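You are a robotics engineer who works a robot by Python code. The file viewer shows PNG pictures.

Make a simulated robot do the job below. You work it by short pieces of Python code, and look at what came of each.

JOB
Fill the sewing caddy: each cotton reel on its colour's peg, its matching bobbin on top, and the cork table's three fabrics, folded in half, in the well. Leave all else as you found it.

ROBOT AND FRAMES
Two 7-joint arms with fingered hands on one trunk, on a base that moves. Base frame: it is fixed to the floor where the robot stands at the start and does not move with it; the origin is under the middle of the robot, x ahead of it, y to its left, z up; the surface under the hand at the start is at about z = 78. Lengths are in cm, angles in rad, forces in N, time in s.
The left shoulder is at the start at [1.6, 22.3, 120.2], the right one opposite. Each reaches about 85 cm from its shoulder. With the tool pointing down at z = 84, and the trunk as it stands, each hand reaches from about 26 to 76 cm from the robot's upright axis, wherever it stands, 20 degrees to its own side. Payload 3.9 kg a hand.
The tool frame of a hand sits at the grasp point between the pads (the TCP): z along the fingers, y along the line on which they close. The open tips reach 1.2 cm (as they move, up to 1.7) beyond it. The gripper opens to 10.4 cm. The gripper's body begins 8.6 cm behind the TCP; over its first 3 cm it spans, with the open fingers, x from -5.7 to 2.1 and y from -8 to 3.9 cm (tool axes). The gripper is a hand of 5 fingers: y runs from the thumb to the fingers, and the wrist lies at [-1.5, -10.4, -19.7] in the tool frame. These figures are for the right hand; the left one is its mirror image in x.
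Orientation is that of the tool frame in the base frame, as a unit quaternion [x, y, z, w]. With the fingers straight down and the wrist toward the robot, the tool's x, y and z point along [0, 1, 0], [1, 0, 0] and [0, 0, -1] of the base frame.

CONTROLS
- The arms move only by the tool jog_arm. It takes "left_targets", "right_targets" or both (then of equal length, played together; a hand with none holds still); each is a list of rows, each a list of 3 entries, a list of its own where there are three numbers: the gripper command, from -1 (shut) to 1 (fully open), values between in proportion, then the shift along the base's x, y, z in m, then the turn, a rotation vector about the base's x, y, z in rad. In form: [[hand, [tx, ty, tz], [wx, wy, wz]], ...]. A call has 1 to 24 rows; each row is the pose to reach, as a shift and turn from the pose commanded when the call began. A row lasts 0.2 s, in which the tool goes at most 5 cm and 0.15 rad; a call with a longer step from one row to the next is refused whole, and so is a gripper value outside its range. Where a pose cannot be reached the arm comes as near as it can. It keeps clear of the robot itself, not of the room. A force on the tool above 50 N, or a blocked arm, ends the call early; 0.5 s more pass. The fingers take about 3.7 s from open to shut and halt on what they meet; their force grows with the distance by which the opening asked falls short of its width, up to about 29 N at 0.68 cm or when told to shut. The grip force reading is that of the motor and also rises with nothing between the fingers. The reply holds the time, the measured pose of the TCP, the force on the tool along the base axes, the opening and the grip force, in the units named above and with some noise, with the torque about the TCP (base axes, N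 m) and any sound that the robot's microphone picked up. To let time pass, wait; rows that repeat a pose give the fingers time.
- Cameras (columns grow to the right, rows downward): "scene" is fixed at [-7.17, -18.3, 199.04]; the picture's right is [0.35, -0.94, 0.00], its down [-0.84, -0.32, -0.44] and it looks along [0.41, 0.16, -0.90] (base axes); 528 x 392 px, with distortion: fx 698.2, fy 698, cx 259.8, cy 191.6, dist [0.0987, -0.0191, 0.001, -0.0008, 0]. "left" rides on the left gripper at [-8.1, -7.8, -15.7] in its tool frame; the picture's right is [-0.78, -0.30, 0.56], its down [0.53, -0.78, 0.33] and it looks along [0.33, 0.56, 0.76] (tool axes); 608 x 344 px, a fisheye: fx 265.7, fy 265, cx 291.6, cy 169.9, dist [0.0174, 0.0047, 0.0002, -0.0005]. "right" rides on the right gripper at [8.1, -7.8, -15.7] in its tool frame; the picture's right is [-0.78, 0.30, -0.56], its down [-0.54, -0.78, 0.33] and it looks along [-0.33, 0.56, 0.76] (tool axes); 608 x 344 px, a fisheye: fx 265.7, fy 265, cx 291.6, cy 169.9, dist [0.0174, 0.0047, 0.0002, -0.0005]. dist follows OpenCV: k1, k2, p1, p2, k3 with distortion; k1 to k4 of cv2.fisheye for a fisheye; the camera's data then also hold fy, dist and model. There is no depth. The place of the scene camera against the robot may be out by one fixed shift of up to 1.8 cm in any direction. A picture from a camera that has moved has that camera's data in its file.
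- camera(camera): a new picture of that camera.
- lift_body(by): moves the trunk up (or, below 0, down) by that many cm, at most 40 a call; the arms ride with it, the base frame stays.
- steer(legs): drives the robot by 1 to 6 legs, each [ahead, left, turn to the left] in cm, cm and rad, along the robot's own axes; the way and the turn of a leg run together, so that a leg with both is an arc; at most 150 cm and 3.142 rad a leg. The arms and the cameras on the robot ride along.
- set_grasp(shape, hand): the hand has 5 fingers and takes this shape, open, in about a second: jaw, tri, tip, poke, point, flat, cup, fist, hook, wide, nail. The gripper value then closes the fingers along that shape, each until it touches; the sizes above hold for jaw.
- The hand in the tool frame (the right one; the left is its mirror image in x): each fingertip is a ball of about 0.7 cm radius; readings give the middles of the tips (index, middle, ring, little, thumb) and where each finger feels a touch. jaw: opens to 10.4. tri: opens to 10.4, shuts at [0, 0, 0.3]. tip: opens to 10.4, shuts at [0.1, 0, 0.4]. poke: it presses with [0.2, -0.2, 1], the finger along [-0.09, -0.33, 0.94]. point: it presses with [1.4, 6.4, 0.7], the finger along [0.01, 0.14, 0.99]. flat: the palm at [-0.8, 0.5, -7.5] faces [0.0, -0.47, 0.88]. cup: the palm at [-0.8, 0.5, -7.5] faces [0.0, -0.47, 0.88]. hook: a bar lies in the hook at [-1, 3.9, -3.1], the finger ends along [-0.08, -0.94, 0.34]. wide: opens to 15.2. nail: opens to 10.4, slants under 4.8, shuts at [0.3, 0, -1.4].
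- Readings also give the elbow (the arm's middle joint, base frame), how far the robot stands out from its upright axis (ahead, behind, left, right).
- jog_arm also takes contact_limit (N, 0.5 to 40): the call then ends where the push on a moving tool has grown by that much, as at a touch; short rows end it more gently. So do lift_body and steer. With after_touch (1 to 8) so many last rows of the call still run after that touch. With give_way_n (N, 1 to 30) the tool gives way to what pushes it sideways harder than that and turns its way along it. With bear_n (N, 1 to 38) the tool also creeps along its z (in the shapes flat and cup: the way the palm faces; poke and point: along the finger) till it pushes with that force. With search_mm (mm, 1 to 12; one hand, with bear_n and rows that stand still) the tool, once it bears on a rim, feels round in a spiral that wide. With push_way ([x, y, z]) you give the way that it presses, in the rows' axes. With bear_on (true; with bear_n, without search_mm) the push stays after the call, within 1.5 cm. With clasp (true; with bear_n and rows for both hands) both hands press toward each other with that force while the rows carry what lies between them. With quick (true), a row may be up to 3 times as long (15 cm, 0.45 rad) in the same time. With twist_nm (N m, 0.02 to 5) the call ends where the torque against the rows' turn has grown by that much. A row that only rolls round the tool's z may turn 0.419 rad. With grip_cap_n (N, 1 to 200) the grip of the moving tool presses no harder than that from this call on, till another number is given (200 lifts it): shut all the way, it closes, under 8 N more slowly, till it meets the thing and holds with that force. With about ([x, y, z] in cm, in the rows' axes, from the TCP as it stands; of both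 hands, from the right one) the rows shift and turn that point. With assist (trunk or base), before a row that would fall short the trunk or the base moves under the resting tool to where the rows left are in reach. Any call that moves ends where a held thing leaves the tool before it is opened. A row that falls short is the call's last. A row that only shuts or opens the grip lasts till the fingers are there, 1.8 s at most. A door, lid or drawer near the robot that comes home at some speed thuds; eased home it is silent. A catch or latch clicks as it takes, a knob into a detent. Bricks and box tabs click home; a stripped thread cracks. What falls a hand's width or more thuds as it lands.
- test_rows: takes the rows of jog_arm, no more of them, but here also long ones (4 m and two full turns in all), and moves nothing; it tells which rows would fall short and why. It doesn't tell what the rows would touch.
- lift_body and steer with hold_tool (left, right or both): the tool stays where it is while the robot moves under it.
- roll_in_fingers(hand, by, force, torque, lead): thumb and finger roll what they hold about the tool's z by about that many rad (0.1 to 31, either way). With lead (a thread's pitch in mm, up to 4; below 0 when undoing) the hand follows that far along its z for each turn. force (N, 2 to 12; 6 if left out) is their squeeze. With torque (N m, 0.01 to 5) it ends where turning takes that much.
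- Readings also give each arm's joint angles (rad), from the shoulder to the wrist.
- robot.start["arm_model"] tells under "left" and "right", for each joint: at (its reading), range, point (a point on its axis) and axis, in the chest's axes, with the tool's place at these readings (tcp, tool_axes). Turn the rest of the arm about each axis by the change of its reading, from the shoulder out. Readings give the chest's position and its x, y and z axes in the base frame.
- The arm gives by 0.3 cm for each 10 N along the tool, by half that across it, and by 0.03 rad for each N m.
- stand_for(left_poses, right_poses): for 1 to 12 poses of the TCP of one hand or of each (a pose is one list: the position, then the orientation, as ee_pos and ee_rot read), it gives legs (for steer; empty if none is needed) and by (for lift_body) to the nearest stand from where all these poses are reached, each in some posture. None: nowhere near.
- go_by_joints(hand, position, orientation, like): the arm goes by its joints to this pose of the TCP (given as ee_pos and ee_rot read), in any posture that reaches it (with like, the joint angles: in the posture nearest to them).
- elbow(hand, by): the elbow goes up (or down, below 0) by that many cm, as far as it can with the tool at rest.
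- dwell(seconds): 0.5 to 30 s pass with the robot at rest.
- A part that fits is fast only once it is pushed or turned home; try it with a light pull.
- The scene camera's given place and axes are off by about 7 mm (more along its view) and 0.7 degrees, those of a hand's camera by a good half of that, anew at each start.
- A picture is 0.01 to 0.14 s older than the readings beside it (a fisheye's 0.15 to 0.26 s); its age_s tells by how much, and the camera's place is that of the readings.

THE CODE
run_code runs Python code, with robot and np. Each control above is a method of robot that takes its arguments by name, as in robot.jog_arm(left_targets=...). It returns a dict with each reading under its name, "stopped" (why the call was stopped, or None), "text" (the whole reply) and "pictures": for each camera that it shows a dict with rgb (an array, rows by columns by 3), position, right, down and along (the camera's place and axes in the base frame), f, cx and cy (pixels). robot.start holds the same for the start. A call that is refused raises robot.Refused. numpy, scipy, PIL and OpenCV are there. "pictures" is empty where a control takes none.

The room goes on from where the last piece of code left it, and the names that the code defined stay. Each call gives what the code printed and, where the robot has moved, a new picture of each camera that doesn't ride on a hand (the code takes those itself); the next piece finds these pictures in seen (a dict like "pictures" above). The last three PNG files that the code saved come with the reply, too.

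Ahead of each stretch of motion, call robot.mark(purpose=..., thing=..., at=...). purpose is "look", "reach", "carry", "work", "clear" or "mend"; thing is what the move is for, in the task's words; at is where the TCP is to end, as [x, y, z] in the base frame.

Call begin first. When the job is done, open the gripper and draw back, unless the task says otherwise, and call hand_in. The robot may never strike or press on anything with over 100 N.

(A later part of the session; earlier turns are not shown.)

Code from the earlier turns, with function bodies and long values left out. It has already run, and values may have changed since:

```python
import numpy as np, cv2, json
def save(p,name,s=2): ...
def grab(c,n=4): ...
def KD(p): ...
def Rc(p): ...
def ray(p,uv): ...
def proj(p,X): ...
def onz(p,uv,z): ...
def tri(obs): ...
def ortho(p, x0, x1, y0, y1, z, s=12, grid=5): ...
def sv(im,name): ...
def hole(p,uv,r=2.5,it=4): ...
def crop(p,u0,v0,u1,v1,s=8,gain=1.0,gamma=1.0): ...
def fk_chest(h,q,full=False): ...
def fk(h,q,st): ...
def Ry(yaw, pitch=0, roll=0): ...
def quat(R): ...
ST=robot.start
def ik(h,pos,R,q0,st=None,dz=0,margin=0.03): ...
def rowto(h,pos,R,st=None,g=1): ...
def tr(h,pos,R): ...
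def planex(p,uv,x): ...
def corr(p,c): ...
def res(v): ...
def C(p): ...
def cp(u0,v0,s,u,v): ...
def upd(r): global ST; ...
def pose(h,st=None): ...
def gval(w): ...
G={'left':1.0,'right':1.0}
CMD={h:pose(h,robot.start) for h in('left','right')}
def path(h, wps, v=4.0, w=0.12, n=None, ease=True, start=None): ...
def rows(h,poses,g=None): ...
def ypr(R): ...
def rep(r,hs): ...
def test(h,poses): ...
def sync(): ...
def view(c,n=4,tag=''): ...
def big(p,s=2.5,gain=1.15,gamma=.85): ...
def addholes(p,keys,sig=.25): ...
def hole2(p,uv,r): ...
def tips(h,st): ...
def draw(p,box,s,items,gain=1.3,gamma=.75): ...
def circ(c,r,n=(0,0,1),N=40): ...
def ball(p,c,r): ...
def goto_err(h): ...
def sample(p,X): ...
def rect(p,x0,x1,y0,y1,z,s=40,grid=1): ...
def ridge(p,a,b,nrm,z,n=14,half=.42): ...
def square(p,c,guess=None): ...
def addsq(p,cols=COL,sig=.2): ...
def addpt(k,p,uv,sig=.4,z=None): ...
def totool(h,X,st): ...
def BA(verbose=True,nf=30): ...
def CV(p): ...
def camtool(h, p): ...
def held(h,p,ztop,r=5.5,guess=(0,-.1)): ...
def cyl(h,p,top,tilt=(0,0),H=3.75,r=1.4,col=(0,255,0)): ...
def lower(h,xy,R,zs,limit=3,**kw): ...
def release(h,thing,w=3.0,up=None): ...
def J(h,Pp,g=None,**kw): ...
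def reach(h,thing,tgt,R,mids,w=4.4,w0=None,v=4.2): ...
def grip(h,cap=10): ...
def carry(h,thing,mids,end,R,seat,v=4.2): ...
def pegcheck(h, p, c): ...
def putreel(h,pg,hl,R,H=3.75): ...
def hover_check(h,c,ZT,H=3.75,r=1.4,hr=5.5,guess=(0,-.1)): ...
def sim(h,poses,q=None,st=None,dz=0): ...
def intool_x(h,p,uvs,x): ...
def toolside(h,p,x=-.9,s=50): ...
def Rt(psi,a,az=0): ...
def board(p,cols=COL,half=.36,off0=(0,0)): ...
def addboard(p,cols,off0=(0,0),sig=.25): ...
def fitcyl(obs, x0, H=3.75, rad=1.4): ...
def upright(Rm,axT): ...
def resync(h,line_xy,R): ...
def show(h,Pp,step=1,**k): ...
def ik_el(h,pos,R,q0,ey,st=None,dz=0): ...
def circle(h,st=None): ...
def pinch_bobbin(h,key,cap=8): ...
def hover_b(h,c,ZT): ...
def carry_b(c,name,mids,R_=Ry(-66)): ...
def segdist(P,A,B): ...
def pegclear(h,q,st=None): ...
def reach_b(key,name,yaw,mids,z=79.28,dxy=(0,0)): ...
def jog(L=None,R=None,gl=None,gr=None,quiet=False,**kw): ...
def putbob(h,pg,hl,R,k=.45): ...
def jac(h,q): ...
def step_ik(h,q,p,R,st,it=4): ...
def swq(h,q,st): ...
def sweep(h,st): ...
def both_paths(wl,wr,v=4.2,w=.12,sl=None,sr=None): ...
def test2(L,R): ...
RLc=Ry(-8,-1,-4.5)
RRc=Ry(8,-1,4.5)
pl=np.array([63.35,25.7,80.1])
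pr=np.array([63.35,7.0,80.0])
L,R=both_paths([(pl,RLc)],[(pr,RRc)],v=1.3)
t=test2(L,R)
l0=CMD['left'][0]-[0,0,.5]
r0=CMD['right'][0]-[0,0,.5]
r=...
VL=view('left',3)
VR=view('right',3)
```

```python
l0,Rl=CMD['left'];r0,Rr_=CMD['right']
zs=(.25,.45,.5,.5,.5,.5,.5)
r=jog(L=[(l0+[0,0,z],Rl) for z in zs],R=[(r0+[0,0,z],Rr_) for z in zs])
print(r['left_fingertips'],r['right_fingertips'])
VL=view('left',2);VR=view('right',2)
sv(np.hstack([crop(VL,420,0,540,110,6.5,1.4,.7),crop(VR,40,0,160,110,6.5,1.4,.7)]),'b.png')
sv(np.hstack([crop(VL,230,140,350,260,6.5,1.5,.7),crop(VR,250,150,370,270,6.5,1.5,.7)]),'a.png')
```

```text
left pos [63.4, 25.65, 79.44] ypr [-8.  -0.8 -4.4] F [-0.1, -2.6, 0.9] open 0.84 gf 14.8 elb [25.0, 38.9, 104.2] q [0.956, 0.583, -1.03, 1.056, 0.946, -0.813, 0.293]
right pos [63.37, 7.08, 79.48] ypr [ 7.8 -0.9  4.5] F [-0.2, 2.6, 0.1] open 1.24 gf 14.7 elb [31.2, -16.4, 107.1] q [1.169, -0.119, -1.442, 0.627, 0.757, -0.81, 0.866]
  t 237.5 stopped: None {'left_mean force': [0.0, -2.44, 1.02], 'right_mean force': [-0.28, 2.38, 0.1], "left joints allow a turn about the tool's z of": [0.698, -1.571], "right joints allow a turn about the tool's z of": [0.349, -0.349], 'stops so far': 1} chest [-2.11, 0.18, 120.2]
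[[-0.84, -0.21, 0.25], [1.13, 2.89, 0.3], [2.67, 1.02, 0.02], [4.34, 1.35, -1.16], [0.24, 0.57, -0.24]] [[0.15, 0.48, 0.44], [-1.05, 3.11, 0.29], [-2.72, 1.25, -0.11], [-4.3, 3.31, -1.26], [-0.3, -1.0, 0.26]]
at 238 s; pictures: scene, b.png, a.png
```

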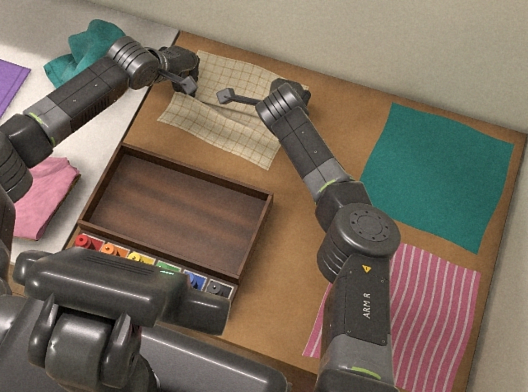

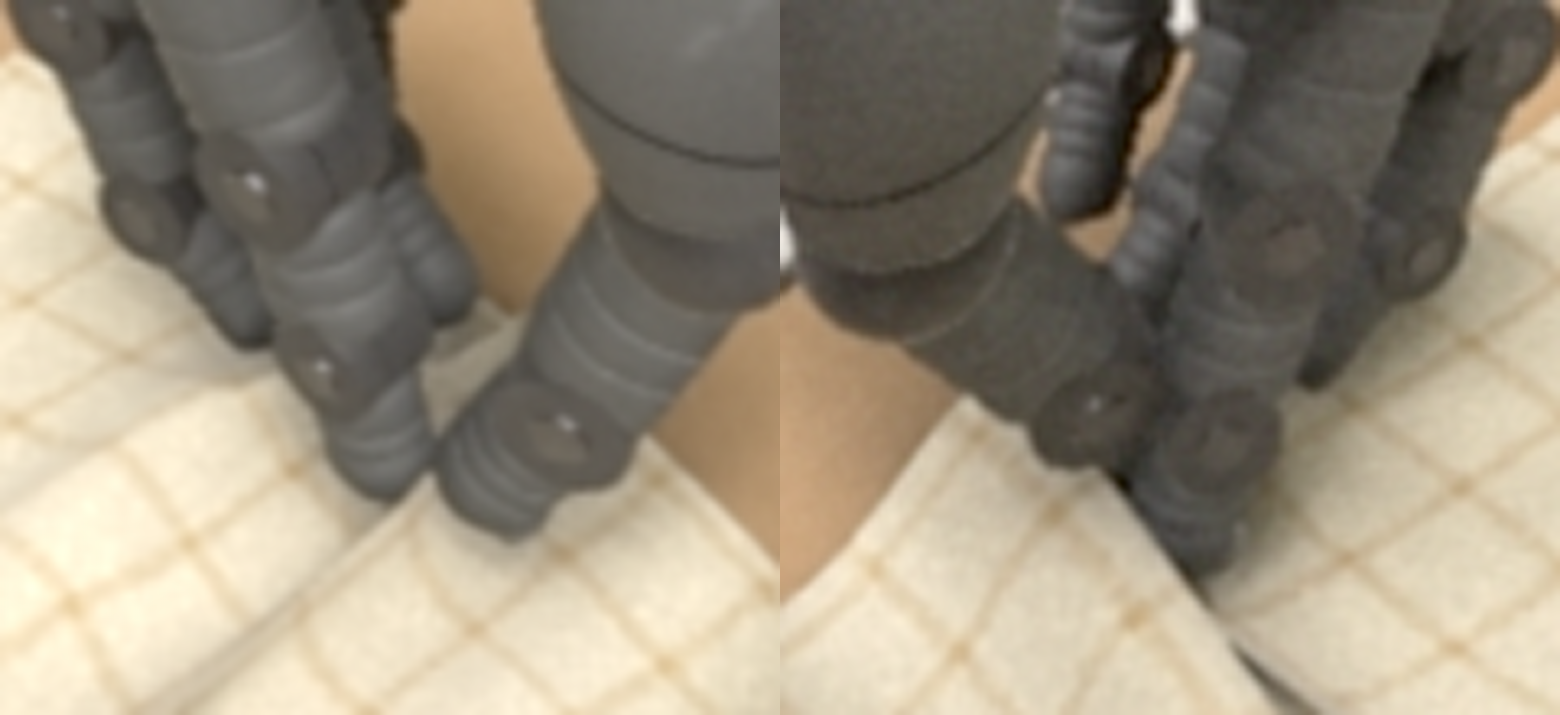

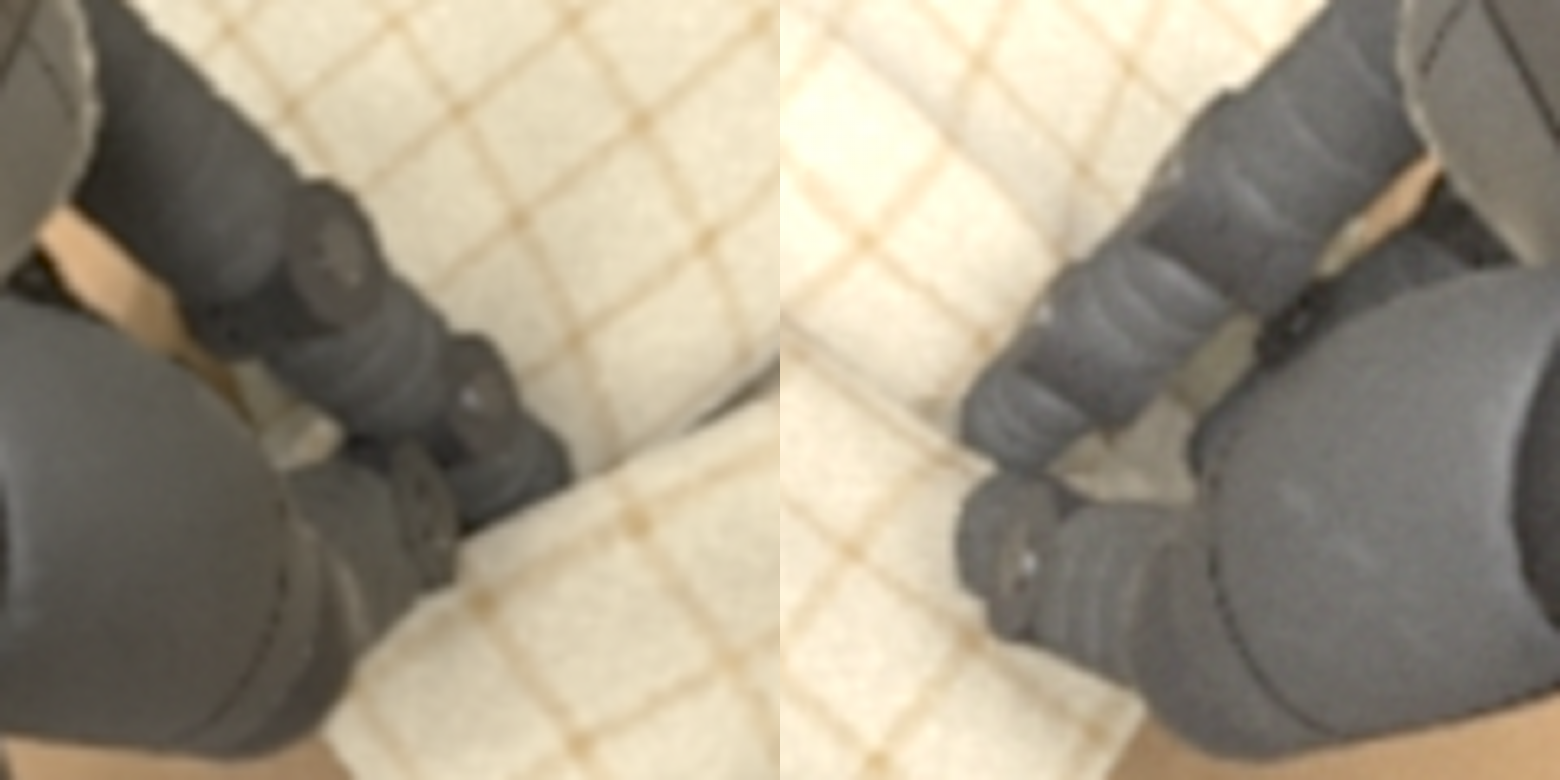

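```python
robot.mark(purpose='work',thing='cream checked fabric',at=[63.4,25.4,87])
CMD['left']=pose('left');CMD['right']=pose('right')
l0,Rl=CMD['left'];r0,Rr_=CMD['right']
zs=(.7,1.8,3.2,4.8,6.4,7.5)
r=jog(L=[(l0+[0,-.25,z],Rl) for z in zs],R=[(r0+[0,.25,z],Rr_) for z in zs])
print(r['left_fingertips'],r['right_fingertips'])
VL=view('left',2);VR=view('right',2)
sv(np.vstack([big(VL,2),big(VR,2)]),'b.png')
```

```text
left pos [63.32, 25.48, 82.38] ypr [-8.  -0.8 -4.3] F [0.1, 0.3, 0.0] open 0.43 gf 0.0 elb [25.0, 39.8, 105.1] q [0.983, 0.613, -1.016, 1.134, 0.937, -0.881, 0.33]
right pos [63.33, 7.25, 82.38] ypr [ 7.8 -0.7  4.5] F [-0.4, -0.2, -0.2] open 1.24 gf 14.6 elb [31.8, -17.7, 108.1] q [1.204, -0.08, -1.424, 0.731, 0.752, -0.89, 0.894]
  t 238.5 stopped: stopped in row 3 (left hand): the held thing left the tool; the commanded pose is now the measured one {"left joints allow a turn about the tool's z of": [0.873, -1.571], "right joints allow a turn about the tool's z of": [0.524, -0.524], 'stops so far': 1, 'stopped in row 3 (left hand)': 'the held thing left the tool; the commanded pose is now the measured one'} chest [-2.11, 0.17, 120.2]
[[-0.54, -0.09, 0.27], [1.08, 2.68, 0.38], [2.67, 0.53, 0.01], [4.3, 0.8, -1.24], [0.49, 0.09, 0.13]] [[0.15, 0.48, 0.44], [-1.05, 3.11, 0.29], [-2.72, 1.25, -0.11], [-4.28, 3.05, -1.24], [-0.31, -0.89, 0.25]]
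at 240 s; pictures: scene, b.png
```

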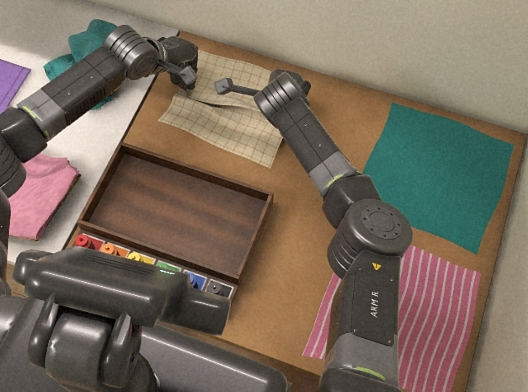

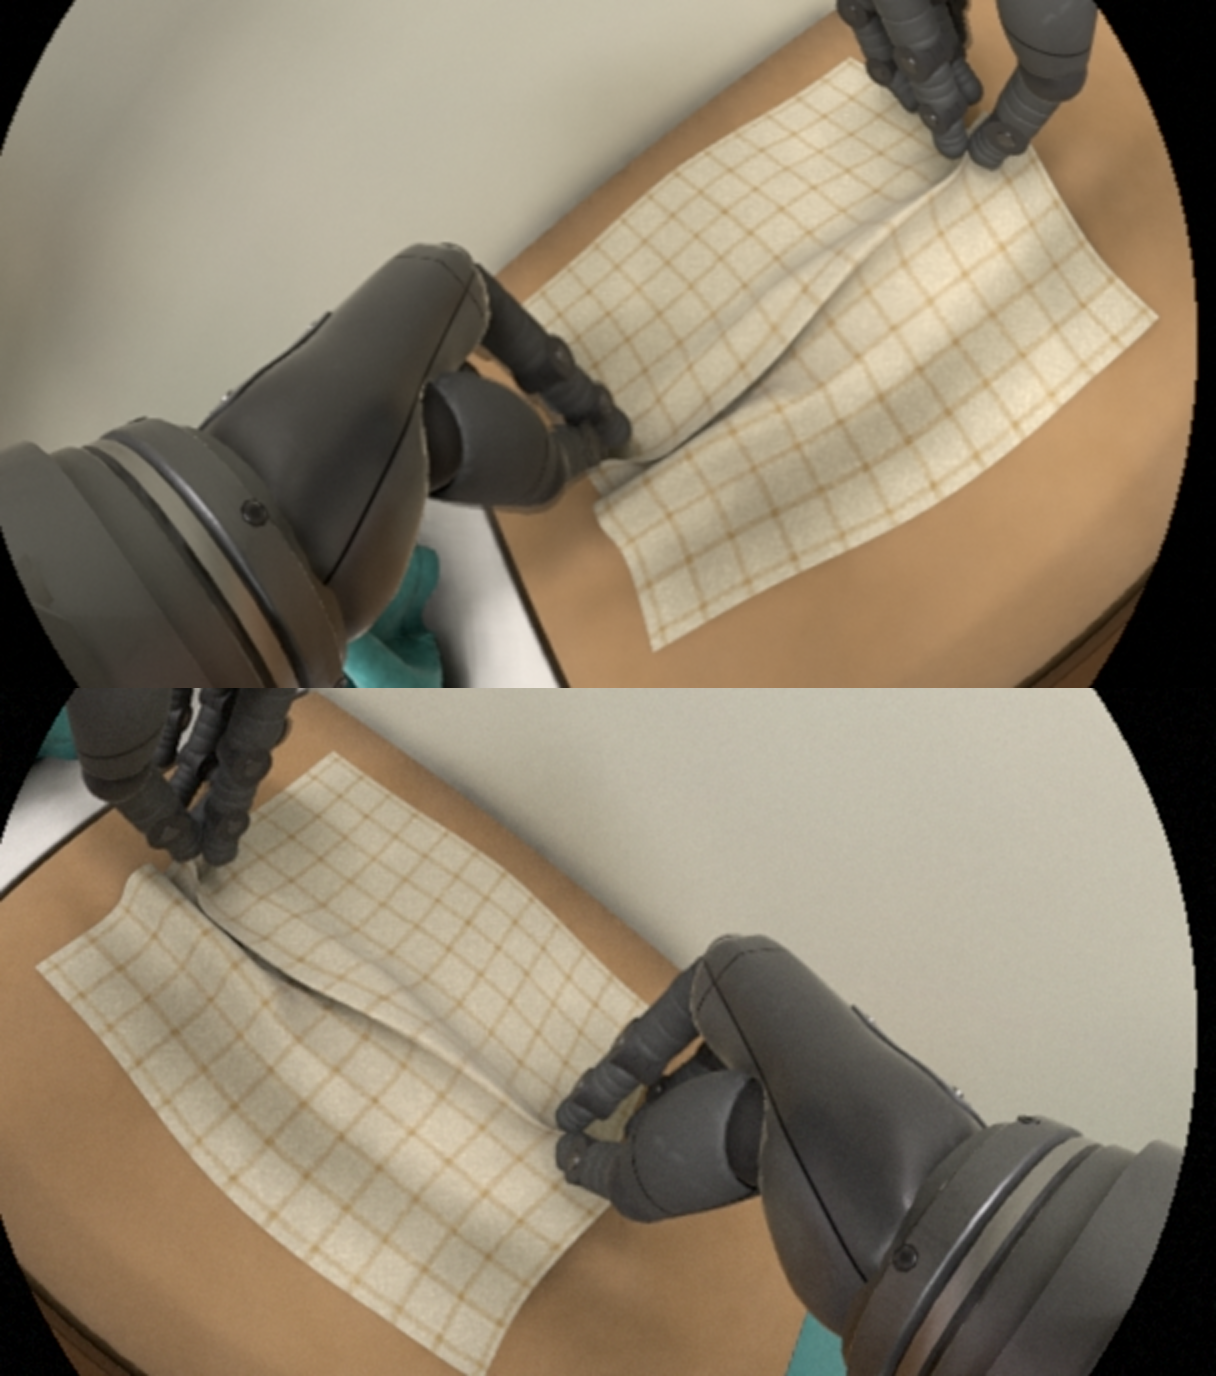

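```python
VL=view('left',3);VR=view('right',3);S7=view('scene',4)
sv(crop(VR,10,20,190,180,7,1.1,.9),'b.png')
sv(crop(VL,270,170,430,330,7,1.1,.9),'a.png')
sv(crop(S7,150,50,310,175,8,1.1,.9),'s.png')
print(ST['left_fingertips'])
```

```text
[[-0.54, -0.09, 0.27], [1.08, 2.68, 0.38], [2.67, 0.53, 0.01], [4.3, 0.8, -1.24], [0.49, 0.09, 0.13]]
at 240 s; pictures: b.png, a.png, s.png
```

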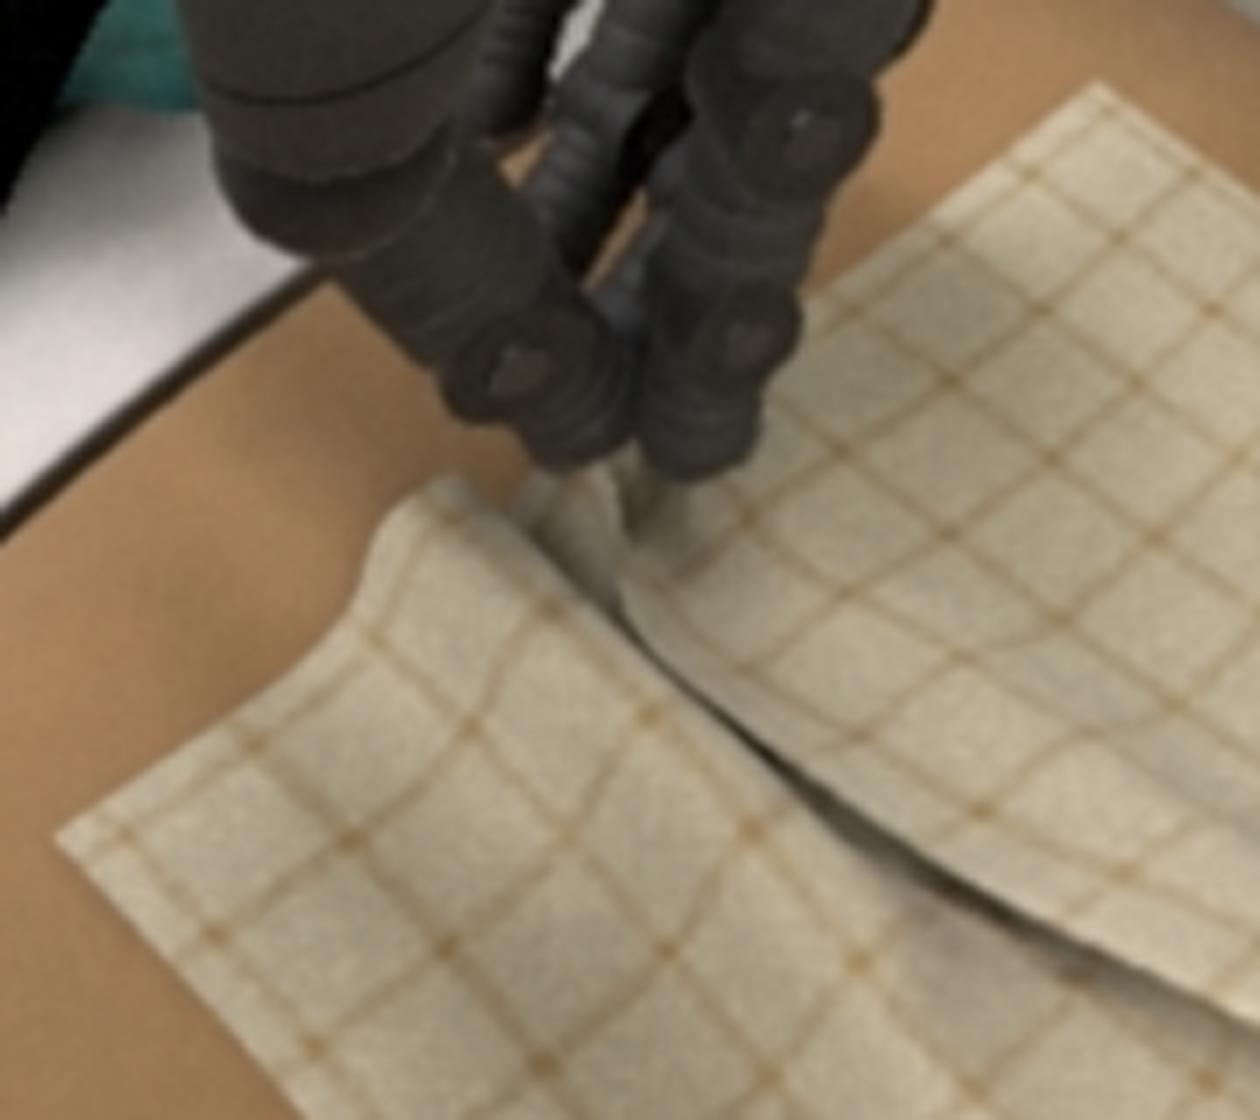

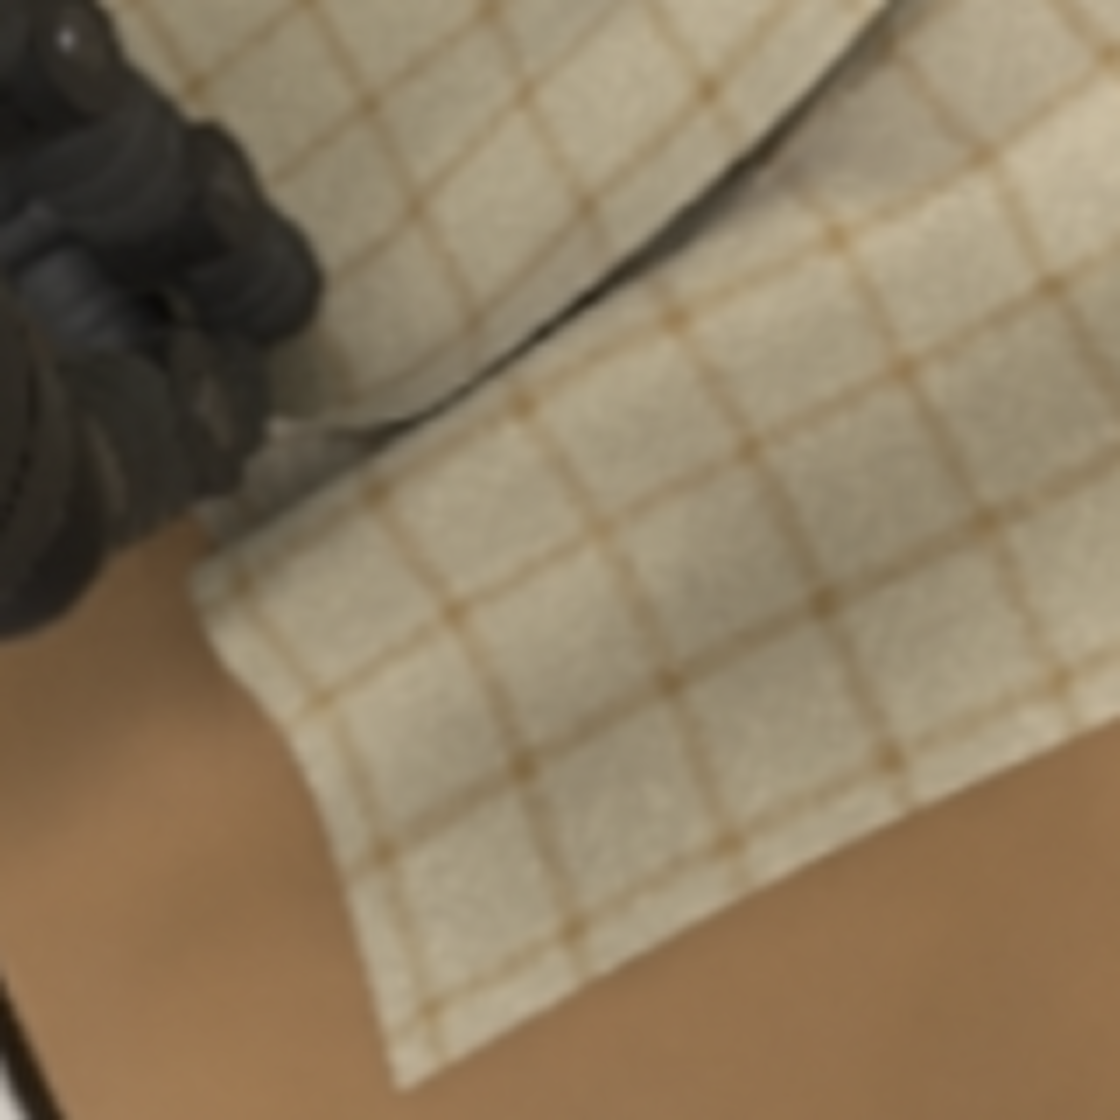

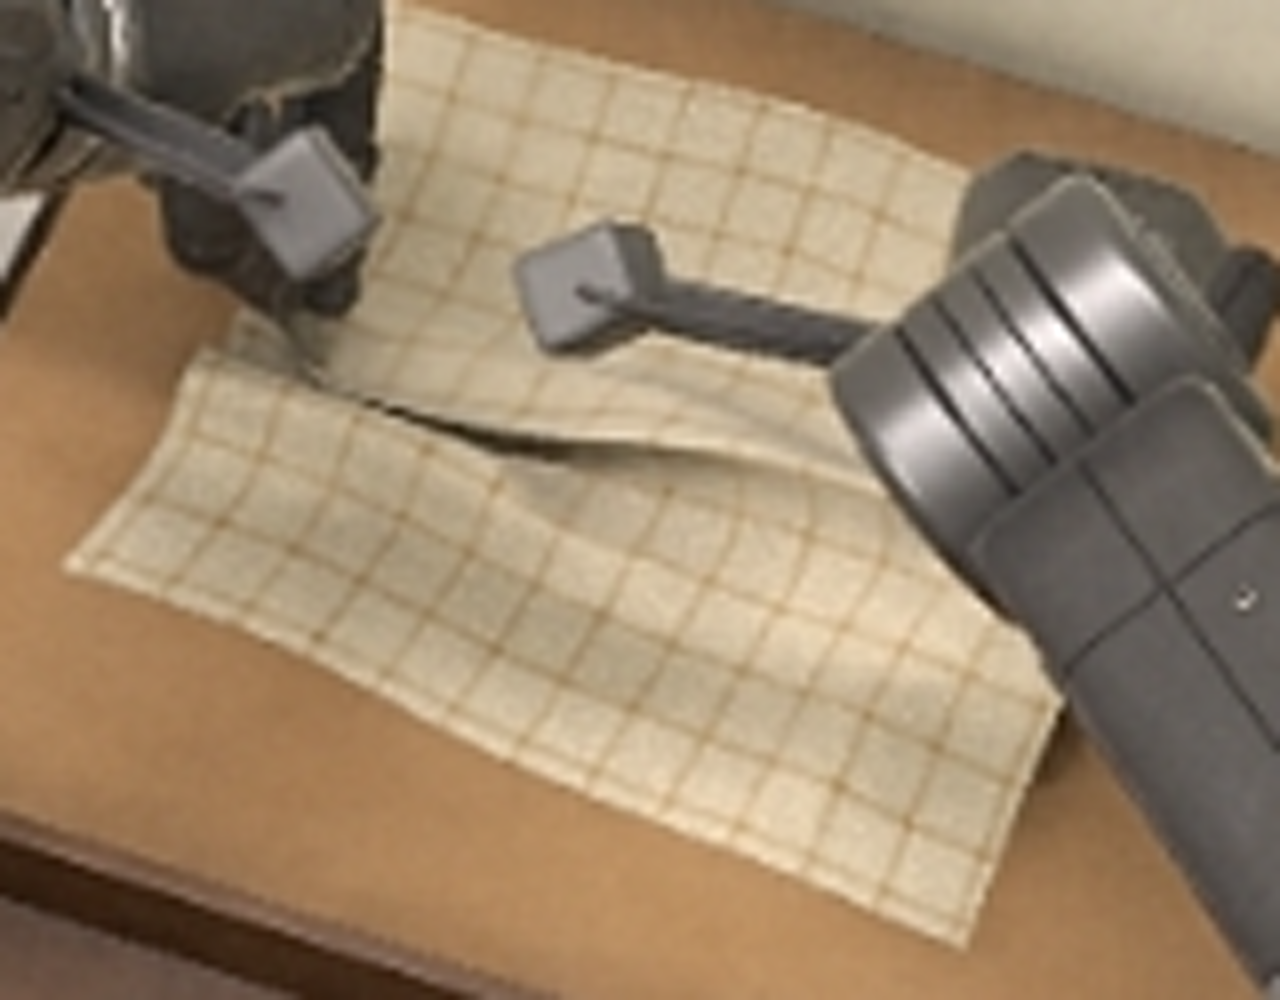

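```python
r=upd(robot.dwell(seconds=.5));rep(r,['left','right']);print(r['left_fingertips'])
VL=view('left',3);VR=view('right',3)
def orthof(p,x0,x1,y0,y1,z,s):
    q=C(p);H=int((x1-x0)*s);W=int((y1-y0)*s);xs=x1-(np.arange(H)+.5)/s; ys=y1-(np.arange(W)+.5)/s
    Y,X=np.meshgrid(ys,xs); uv=proj(q,np.c_[X.ravel(),Y.ravel(),np.full(X.size,z)]).astype(np.float32)
    return cv2.remap(p['f32'].astype(np.float32),uv[:,0].reshape(H,W),uv[:,1].reshape(H,W),cv2.INTER_LINEAR)
def sweepz(pa,pb,x0,x1,y0,y1,zs,s=10,sig=6):
    sc=[];ims=[]
    for z in zs:
        a=orthof(pa,x0,x1,y0,y1,z,s);b=orthof(pb,x0,x1,y0,y1,z,s);ims.append(a)
        A=np.log(a[...,2]+15);B=np.log(b[...,2]+15);f=lambda m,g=sig:cv2.GaussianBlur(m,(0,0),g)
        A=A-f(A,3);B=B-f(B,3);A=np.clip(A,-.1,.1);B=np.clip(B,-.1,.1);sc.append(f(A*B)/np.sqrt(f(A*A)*f(B*B)+1e-9))
    sc=np.array(sc);i=sc.argmax(0);Z=np.array(zs)[i];im=np.take_along_axis(np.array(ims),i[None,...,None],0)[0]
    return Z,sc.max(0),im
def showz(Z,sc,im,x0,x1,y0,y1,z0,z1,s=10,k=4):
    col=cv2.applyColorMap(np.clip((Z-z0)/(z1-z0)*255,0,255).astype(np.uint8),cv2.COLORMAP_TURBO)[...,::-1].copy();col[sc<.45]=0
    out=[]
    for m in(col,np.clip(im,0,255).astype(np.uint8)):
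        m=cv2.resize(m,None,fx=k,fy=k,interpolation=cv2.INTER_NEAREST)
        for x in range(int(x0)+1,int(x1),2): cv2.putText(m,str(x),(2,int((x1-x)*s*k)+4),0,.5,(255,255,255),1)
        for y in range(int(y0)+1,int(y1),2): cv2.putText(m,str(y),(int((y1-y)*s*k)-8,14),0,.5,(255,255,255),1)
        out.append(m)
    return np.hstack(out)
Z,sc,im=sweepz(VL,VR,54,72,12,31,np.arange(77.4,83,.1))
sv(showz(Z,sc,im,54,72,12,31,77.5,82.5),'a.png')
for y in(26,24,22,19,16): print(y,[(x,round(float(Z[int((72-x)*10),int((31-y)*10)]),1)) for x in range(58,69) if sc[int((72-x)*10),int((31-y)*10)]>.5])
sv(crop(VR,40,40,160,140,8,1.3,.8),'b.png')
```

```text
left pos [63.37, 25.51, 82.37] ypr [-8.1 -0.8 -4.3] F [0.0, 0.1, 0.4] open 0.0 gf 3.0 elb [25.0, 39.7, 105.1] q [0.983, 0.613, -1.016, 1.131, 0.939, -0.881, 0.326]
right pos [63.33, 7.26, 82.38] ypr [ 7.9 -0.9  4.5] F [-0.3, -0.2, 0.0] open 1.15 gf 14.9 elb [31.8, -17.7, 108.1] q [1.204, -0.08, -1.422, 0.733, 0.752, -0.89, 0.892]
  t 240.8 stopped: None {'left_mean force': [0.06, 0.06, 0.32], 'right_mean force': [-0.28, -0.25, -0.02], 'stops so far': 1} chest [-2.08, 0.19, 120.2]
[[-0.71, 0.13, 0.28], [1.05, 0.85, 0.39], [2.78, 0.32, 0.06], [4.09, 0.55, -1.23], [0.32, -0.35, 0.07]]
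26 [(59, 78.1)]
24 [(59, 78.1), (67, 82.9)]
22 [(58, 82.8), (59, 78.1)]
19 [(58, 82.7), (59, 81.3), (63, 77.5), (64, 77.5), (68, 78.1)]
16 [(58, 82.8), (59, 82.9), (60, 78.4), (61, 78.5), (62, 78.4), (63, 78.5), (64, 78.0), (65, 77.4), (68, 78.2)]
at 241 s; pictures: scene, a.png, b.png
```

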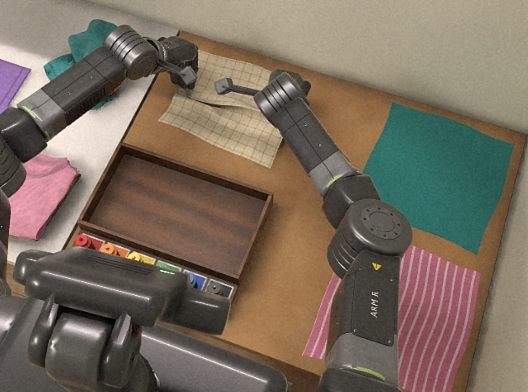

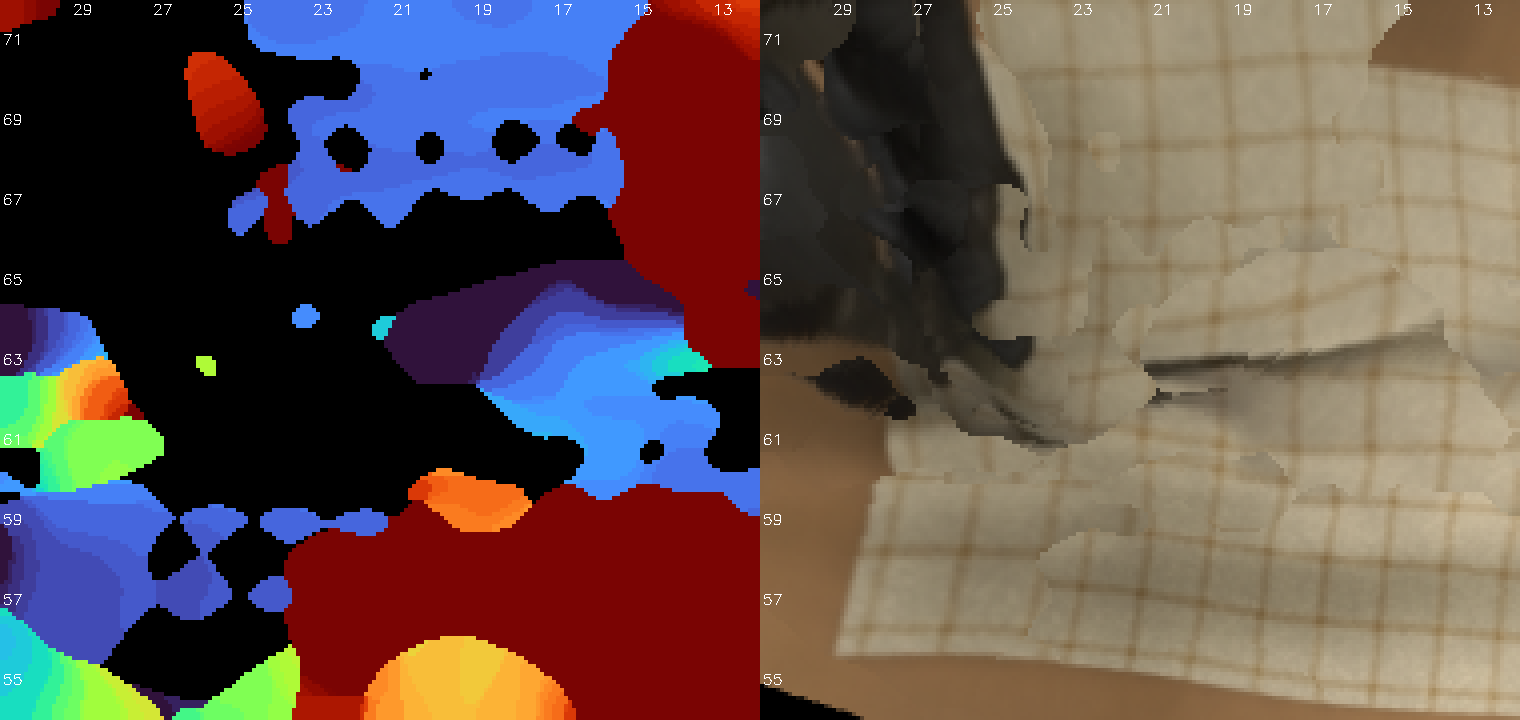

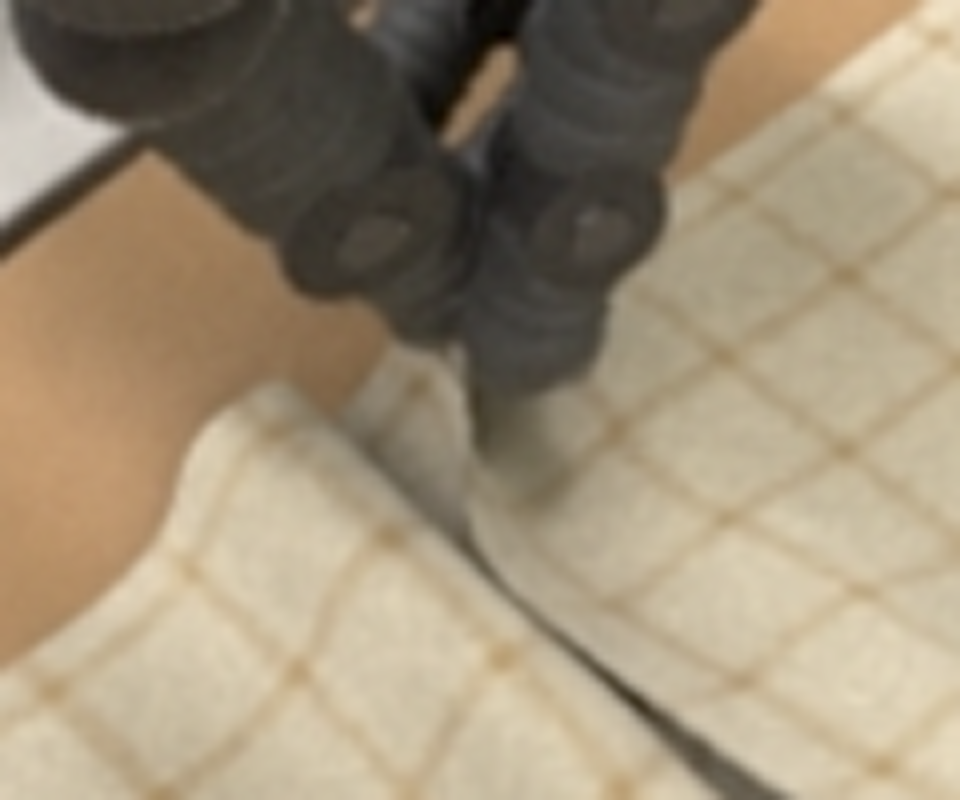

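```python
for a,b in [((455,517),(243,582)),((548,607),(375,492)),((648,715),(522,405)),((750,832),(675,320)),((745,670),(470,330)),((860,737),(590,207)),((980,810),(710,88)),((840,595),(415,210)),((965,657),(527,97)),((55,832),(402,1090)),((470,730),(455,610)),((622,590),(385,425))]:
    X,e=tri([(C(VR),cp(10,20,7,*a)),(C(VL),cp(270,170,7,*b))]);print(a,X.round(2),e)
for z in(79.5,80,80.5,81): print(z,onz(C(VR),[cp(40,40,8,450,348),cp(40,40,8,470,420),cp(40,40,8,420,383)],z).round(1).tolist(),onz(C(VL),[cp(270,170,7,275,420)],z).round(1))
print(tips('left',ST).round(1),tips('right',ST).round(1))
```

```text
(455, 517) [61.36 27.14 79.87] [array([ 0.7, -0.9]), array([0.6, 0.9])]
(548, 607) [61.34 25.24 79.88] [array([ 0.8, -1.1]), array([0.8, 1.1])]
(648, 715) [61.25 23.35 79.7 ] [array([ 0.9, -1.1]), array([0.8, 1.1])]
(750, 832) [61.05 21.44 79.56] [array([ 0.9, -1.1]), array([0.9, 1.1])]
(745, 670) [62.98 23.67 78.2 ] [array([ 0.5, -0.6]), array([0.5, 0.7])]
(860, 737) [62.97 21.55 79.04] [array([ 0.7, -0.9]), array([0.7, 0.9])]
(980, 810) [62.99 19.62 79.61] [array([ 0.8, -1.1]), array([0.8, 1. ])]
(840, 595) [64.45 23.37 78.65] [array([ 0.9, -1.2]), array([0.9, 1.2])]
(965, 657) [64.7  21.43 78.91] [array([ 0.5, -0.7]), array([0.5, 0.7])]
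(55, 832) [55.52 29.05 78.11] [array([ 0.5, -0.6]), array([0.4, 0.7])]
(470, 730) [60.   25.47 78.63] [array([ 0.9, -1.2]), array([0.9, 1.2])]
(622, 590) [62.06 24.79 79.78] [array([ 0.2, -0.3]), array([0.2, 0.3])]
79.5 [[63.4, 26.8, 79.5], [62.9, 25.9, 79.5], [62.8, 26.7, 79.5]] [[63.  26.  79.5]]
80 [[63.2, 26.5, 80.0], [62.7, 25.6, 80.0], [62.6, 26.3, 80.0]] [[62.8 25.8 80. ]]
80.5 [[62.9, 26.1, 80.5], [62.5, 25.2, 80.5], [62.4, 26.0, 80.5]] [[62.6 25.7 80.5]]
81 [[62.7, 25.8, 81.0], [62.3, 24.9, 81.0], [62.2, 25.6, 81.0]] [[62.4 25.5 81. ]]
[[63.4 24.8 82.1]
 [64.3 26.4 81.9]
 [64.1 28.2 82.1]
 [64.5 29.6 83.3]
 [63.1 25.9 82.3]] [[63.8  7.5 81.9]
 [66.5  6.6 82. ]
 [64.9  4.8 82.2]
 [66.1  3.3 83.1]
 [62.5  6.9 82.1]]
at 241 s; pictures: none, as the robot has not moved
```

```python
robot.mark(purpose='mend',thing='cream checked fabric',at=[52.8,25.6,79.3])
CMD['left']=pose('left');Rl=Ry(-6,1,-3)
Pp=path('left',[((59.5,25.7,81.9),Rl),((57.7,25.8,79.75),Rl)],v=2)
r=jog(L=Pp,gl=-1)
p=CMD['left'][0]
Pp=[(p+[0,0,-.25],Rl)]*2+[(p+[-x,0,-.25],Rl) for x in(.5,1.3,2.2,3.1,4.0,4.7)]
r=jog(L=Pp,gl=-1,bear_n=2.5,push_way=[0,0,-1])
VL=view('left',2);VR=view('right',2);S7=view('scene',2)
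sv(np.vstack([big(VL,2),big(VR,2)]),'b.png');sv(ortho(C(S7),46,79,0,33,77.8,26,1),'s.png')
```

```text
left pos [57.72, 25.85, 79.8] ypr [-5.9  1.1 -3.1] F [0.1, 0.4, 0.2] open 0.0 gf 3.5 elb [20.4, 43.3, 103.3] q [0.82, 0.747, -1.009, 1.421, 0.74, -0.862, 0.579]
  t 243.1 stopped: None {"left joints allow a turn about the tool's z of": [1.396, -2.094], 'stops so far': 1} chest [-2.12, 0.2, 120.2]
left pos [53.05, 25.86, 79.27] ypr [-5.9  1.3 -3. ] F [1.9, -0.1, 3.1] open 0.0 gf 14.8 elb [17.1, 45.7, 103.1] q [0.712, 0.843, -0.988, 1.614, 0.654, -0.88, 0.696]
  t 245.2 stopped: None {"left joints allow a turn about the tool's z of": [1.92, -2.793], 'stops so far': 1} chest [-2.16, 0.19, 120.2]
at 249 s; pictures: scene, b.png, s.png
```

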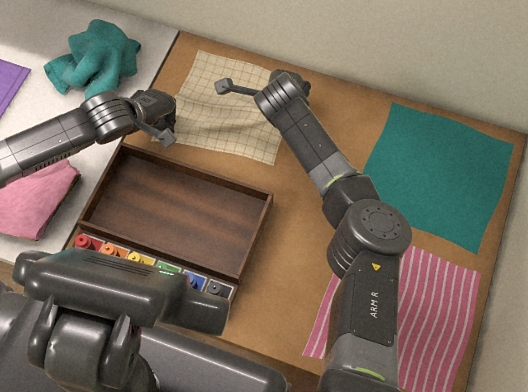

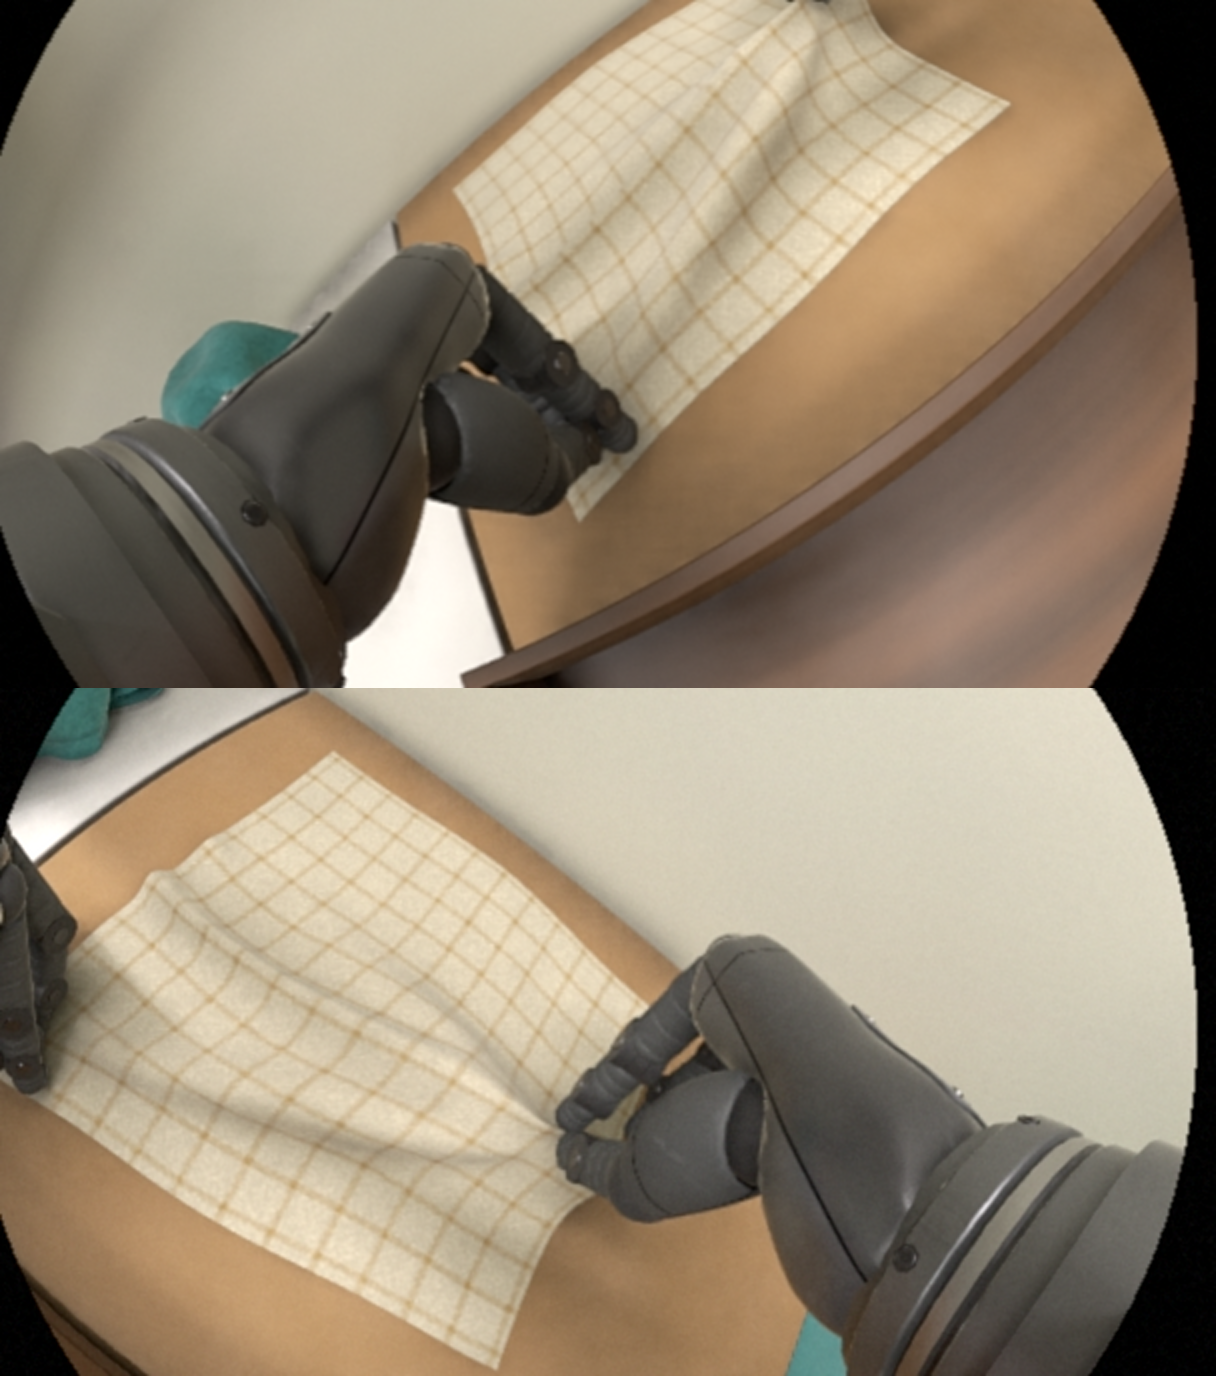

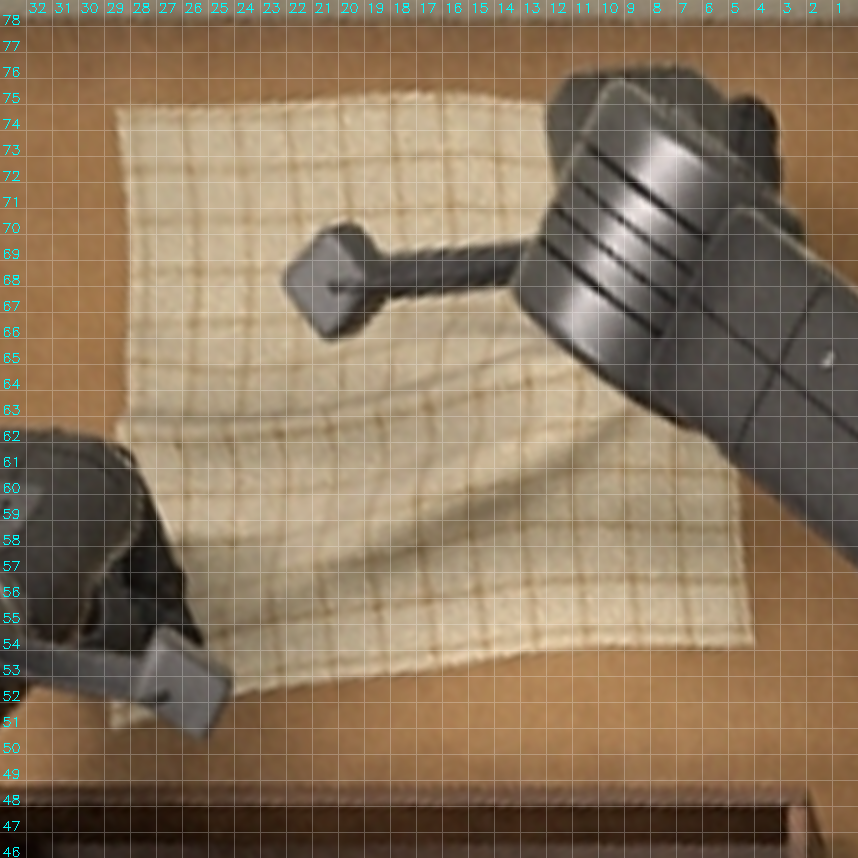

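```python
robot.mark(purpose='reach',thing='cream checked fabric',at=[64.7,25.7,79.3])
CMD['left']=pose('left');p=CMD['left'][0];Rl=Ry(-6,1.5,-3)
Pp=[(p+[0,0,.7],Rl)]+path('left',[(p+[1.5,0,2.3],Rl),((61,25.7,82.3),Rl),((64.6,25.7,81.3),Rl),((64.7,25.7,79.8),Rl)],v=1.4,start=(p+[0,0,.7],Rl))
print(len(Pp),test('left',Pp))
r=jog(L=Pp,gl=[-1]+[gval(6.5)]*(len(Pp)-1));print(r['left_fingertips'])
VR=view('right',2);sv(crop(VR,0,0,200,170,6,1.2,.85),'b.png')
```

```text
13 every row is in reach
left pos [64.61, 25.7, 79.62] ypr [-5.9  1.1 -3. ] F [-0.1, 0.3, 0.0] open 6.45 gf 0.0 elb [25.2, 38.0, 103.6] q [0.942, 0.55, -0.983, 1.038, 0.843, -0.808, 0.34]
  t 252.7 stopped: None {"left joints allow a turn about the tool's z of": [0.698, -1.396], 'stops so far': 1} chest [-2.08, 0.18, 120.2]
[[-0.64, 3.92, 0.4], [1.08, 3.88, 0.35], [2.81, 4.07, -0.08], [4.36, 4.27, -1.2], [-0.03, -4.18, 0.32]]
at 253 s; pictures: scene, b.png
```

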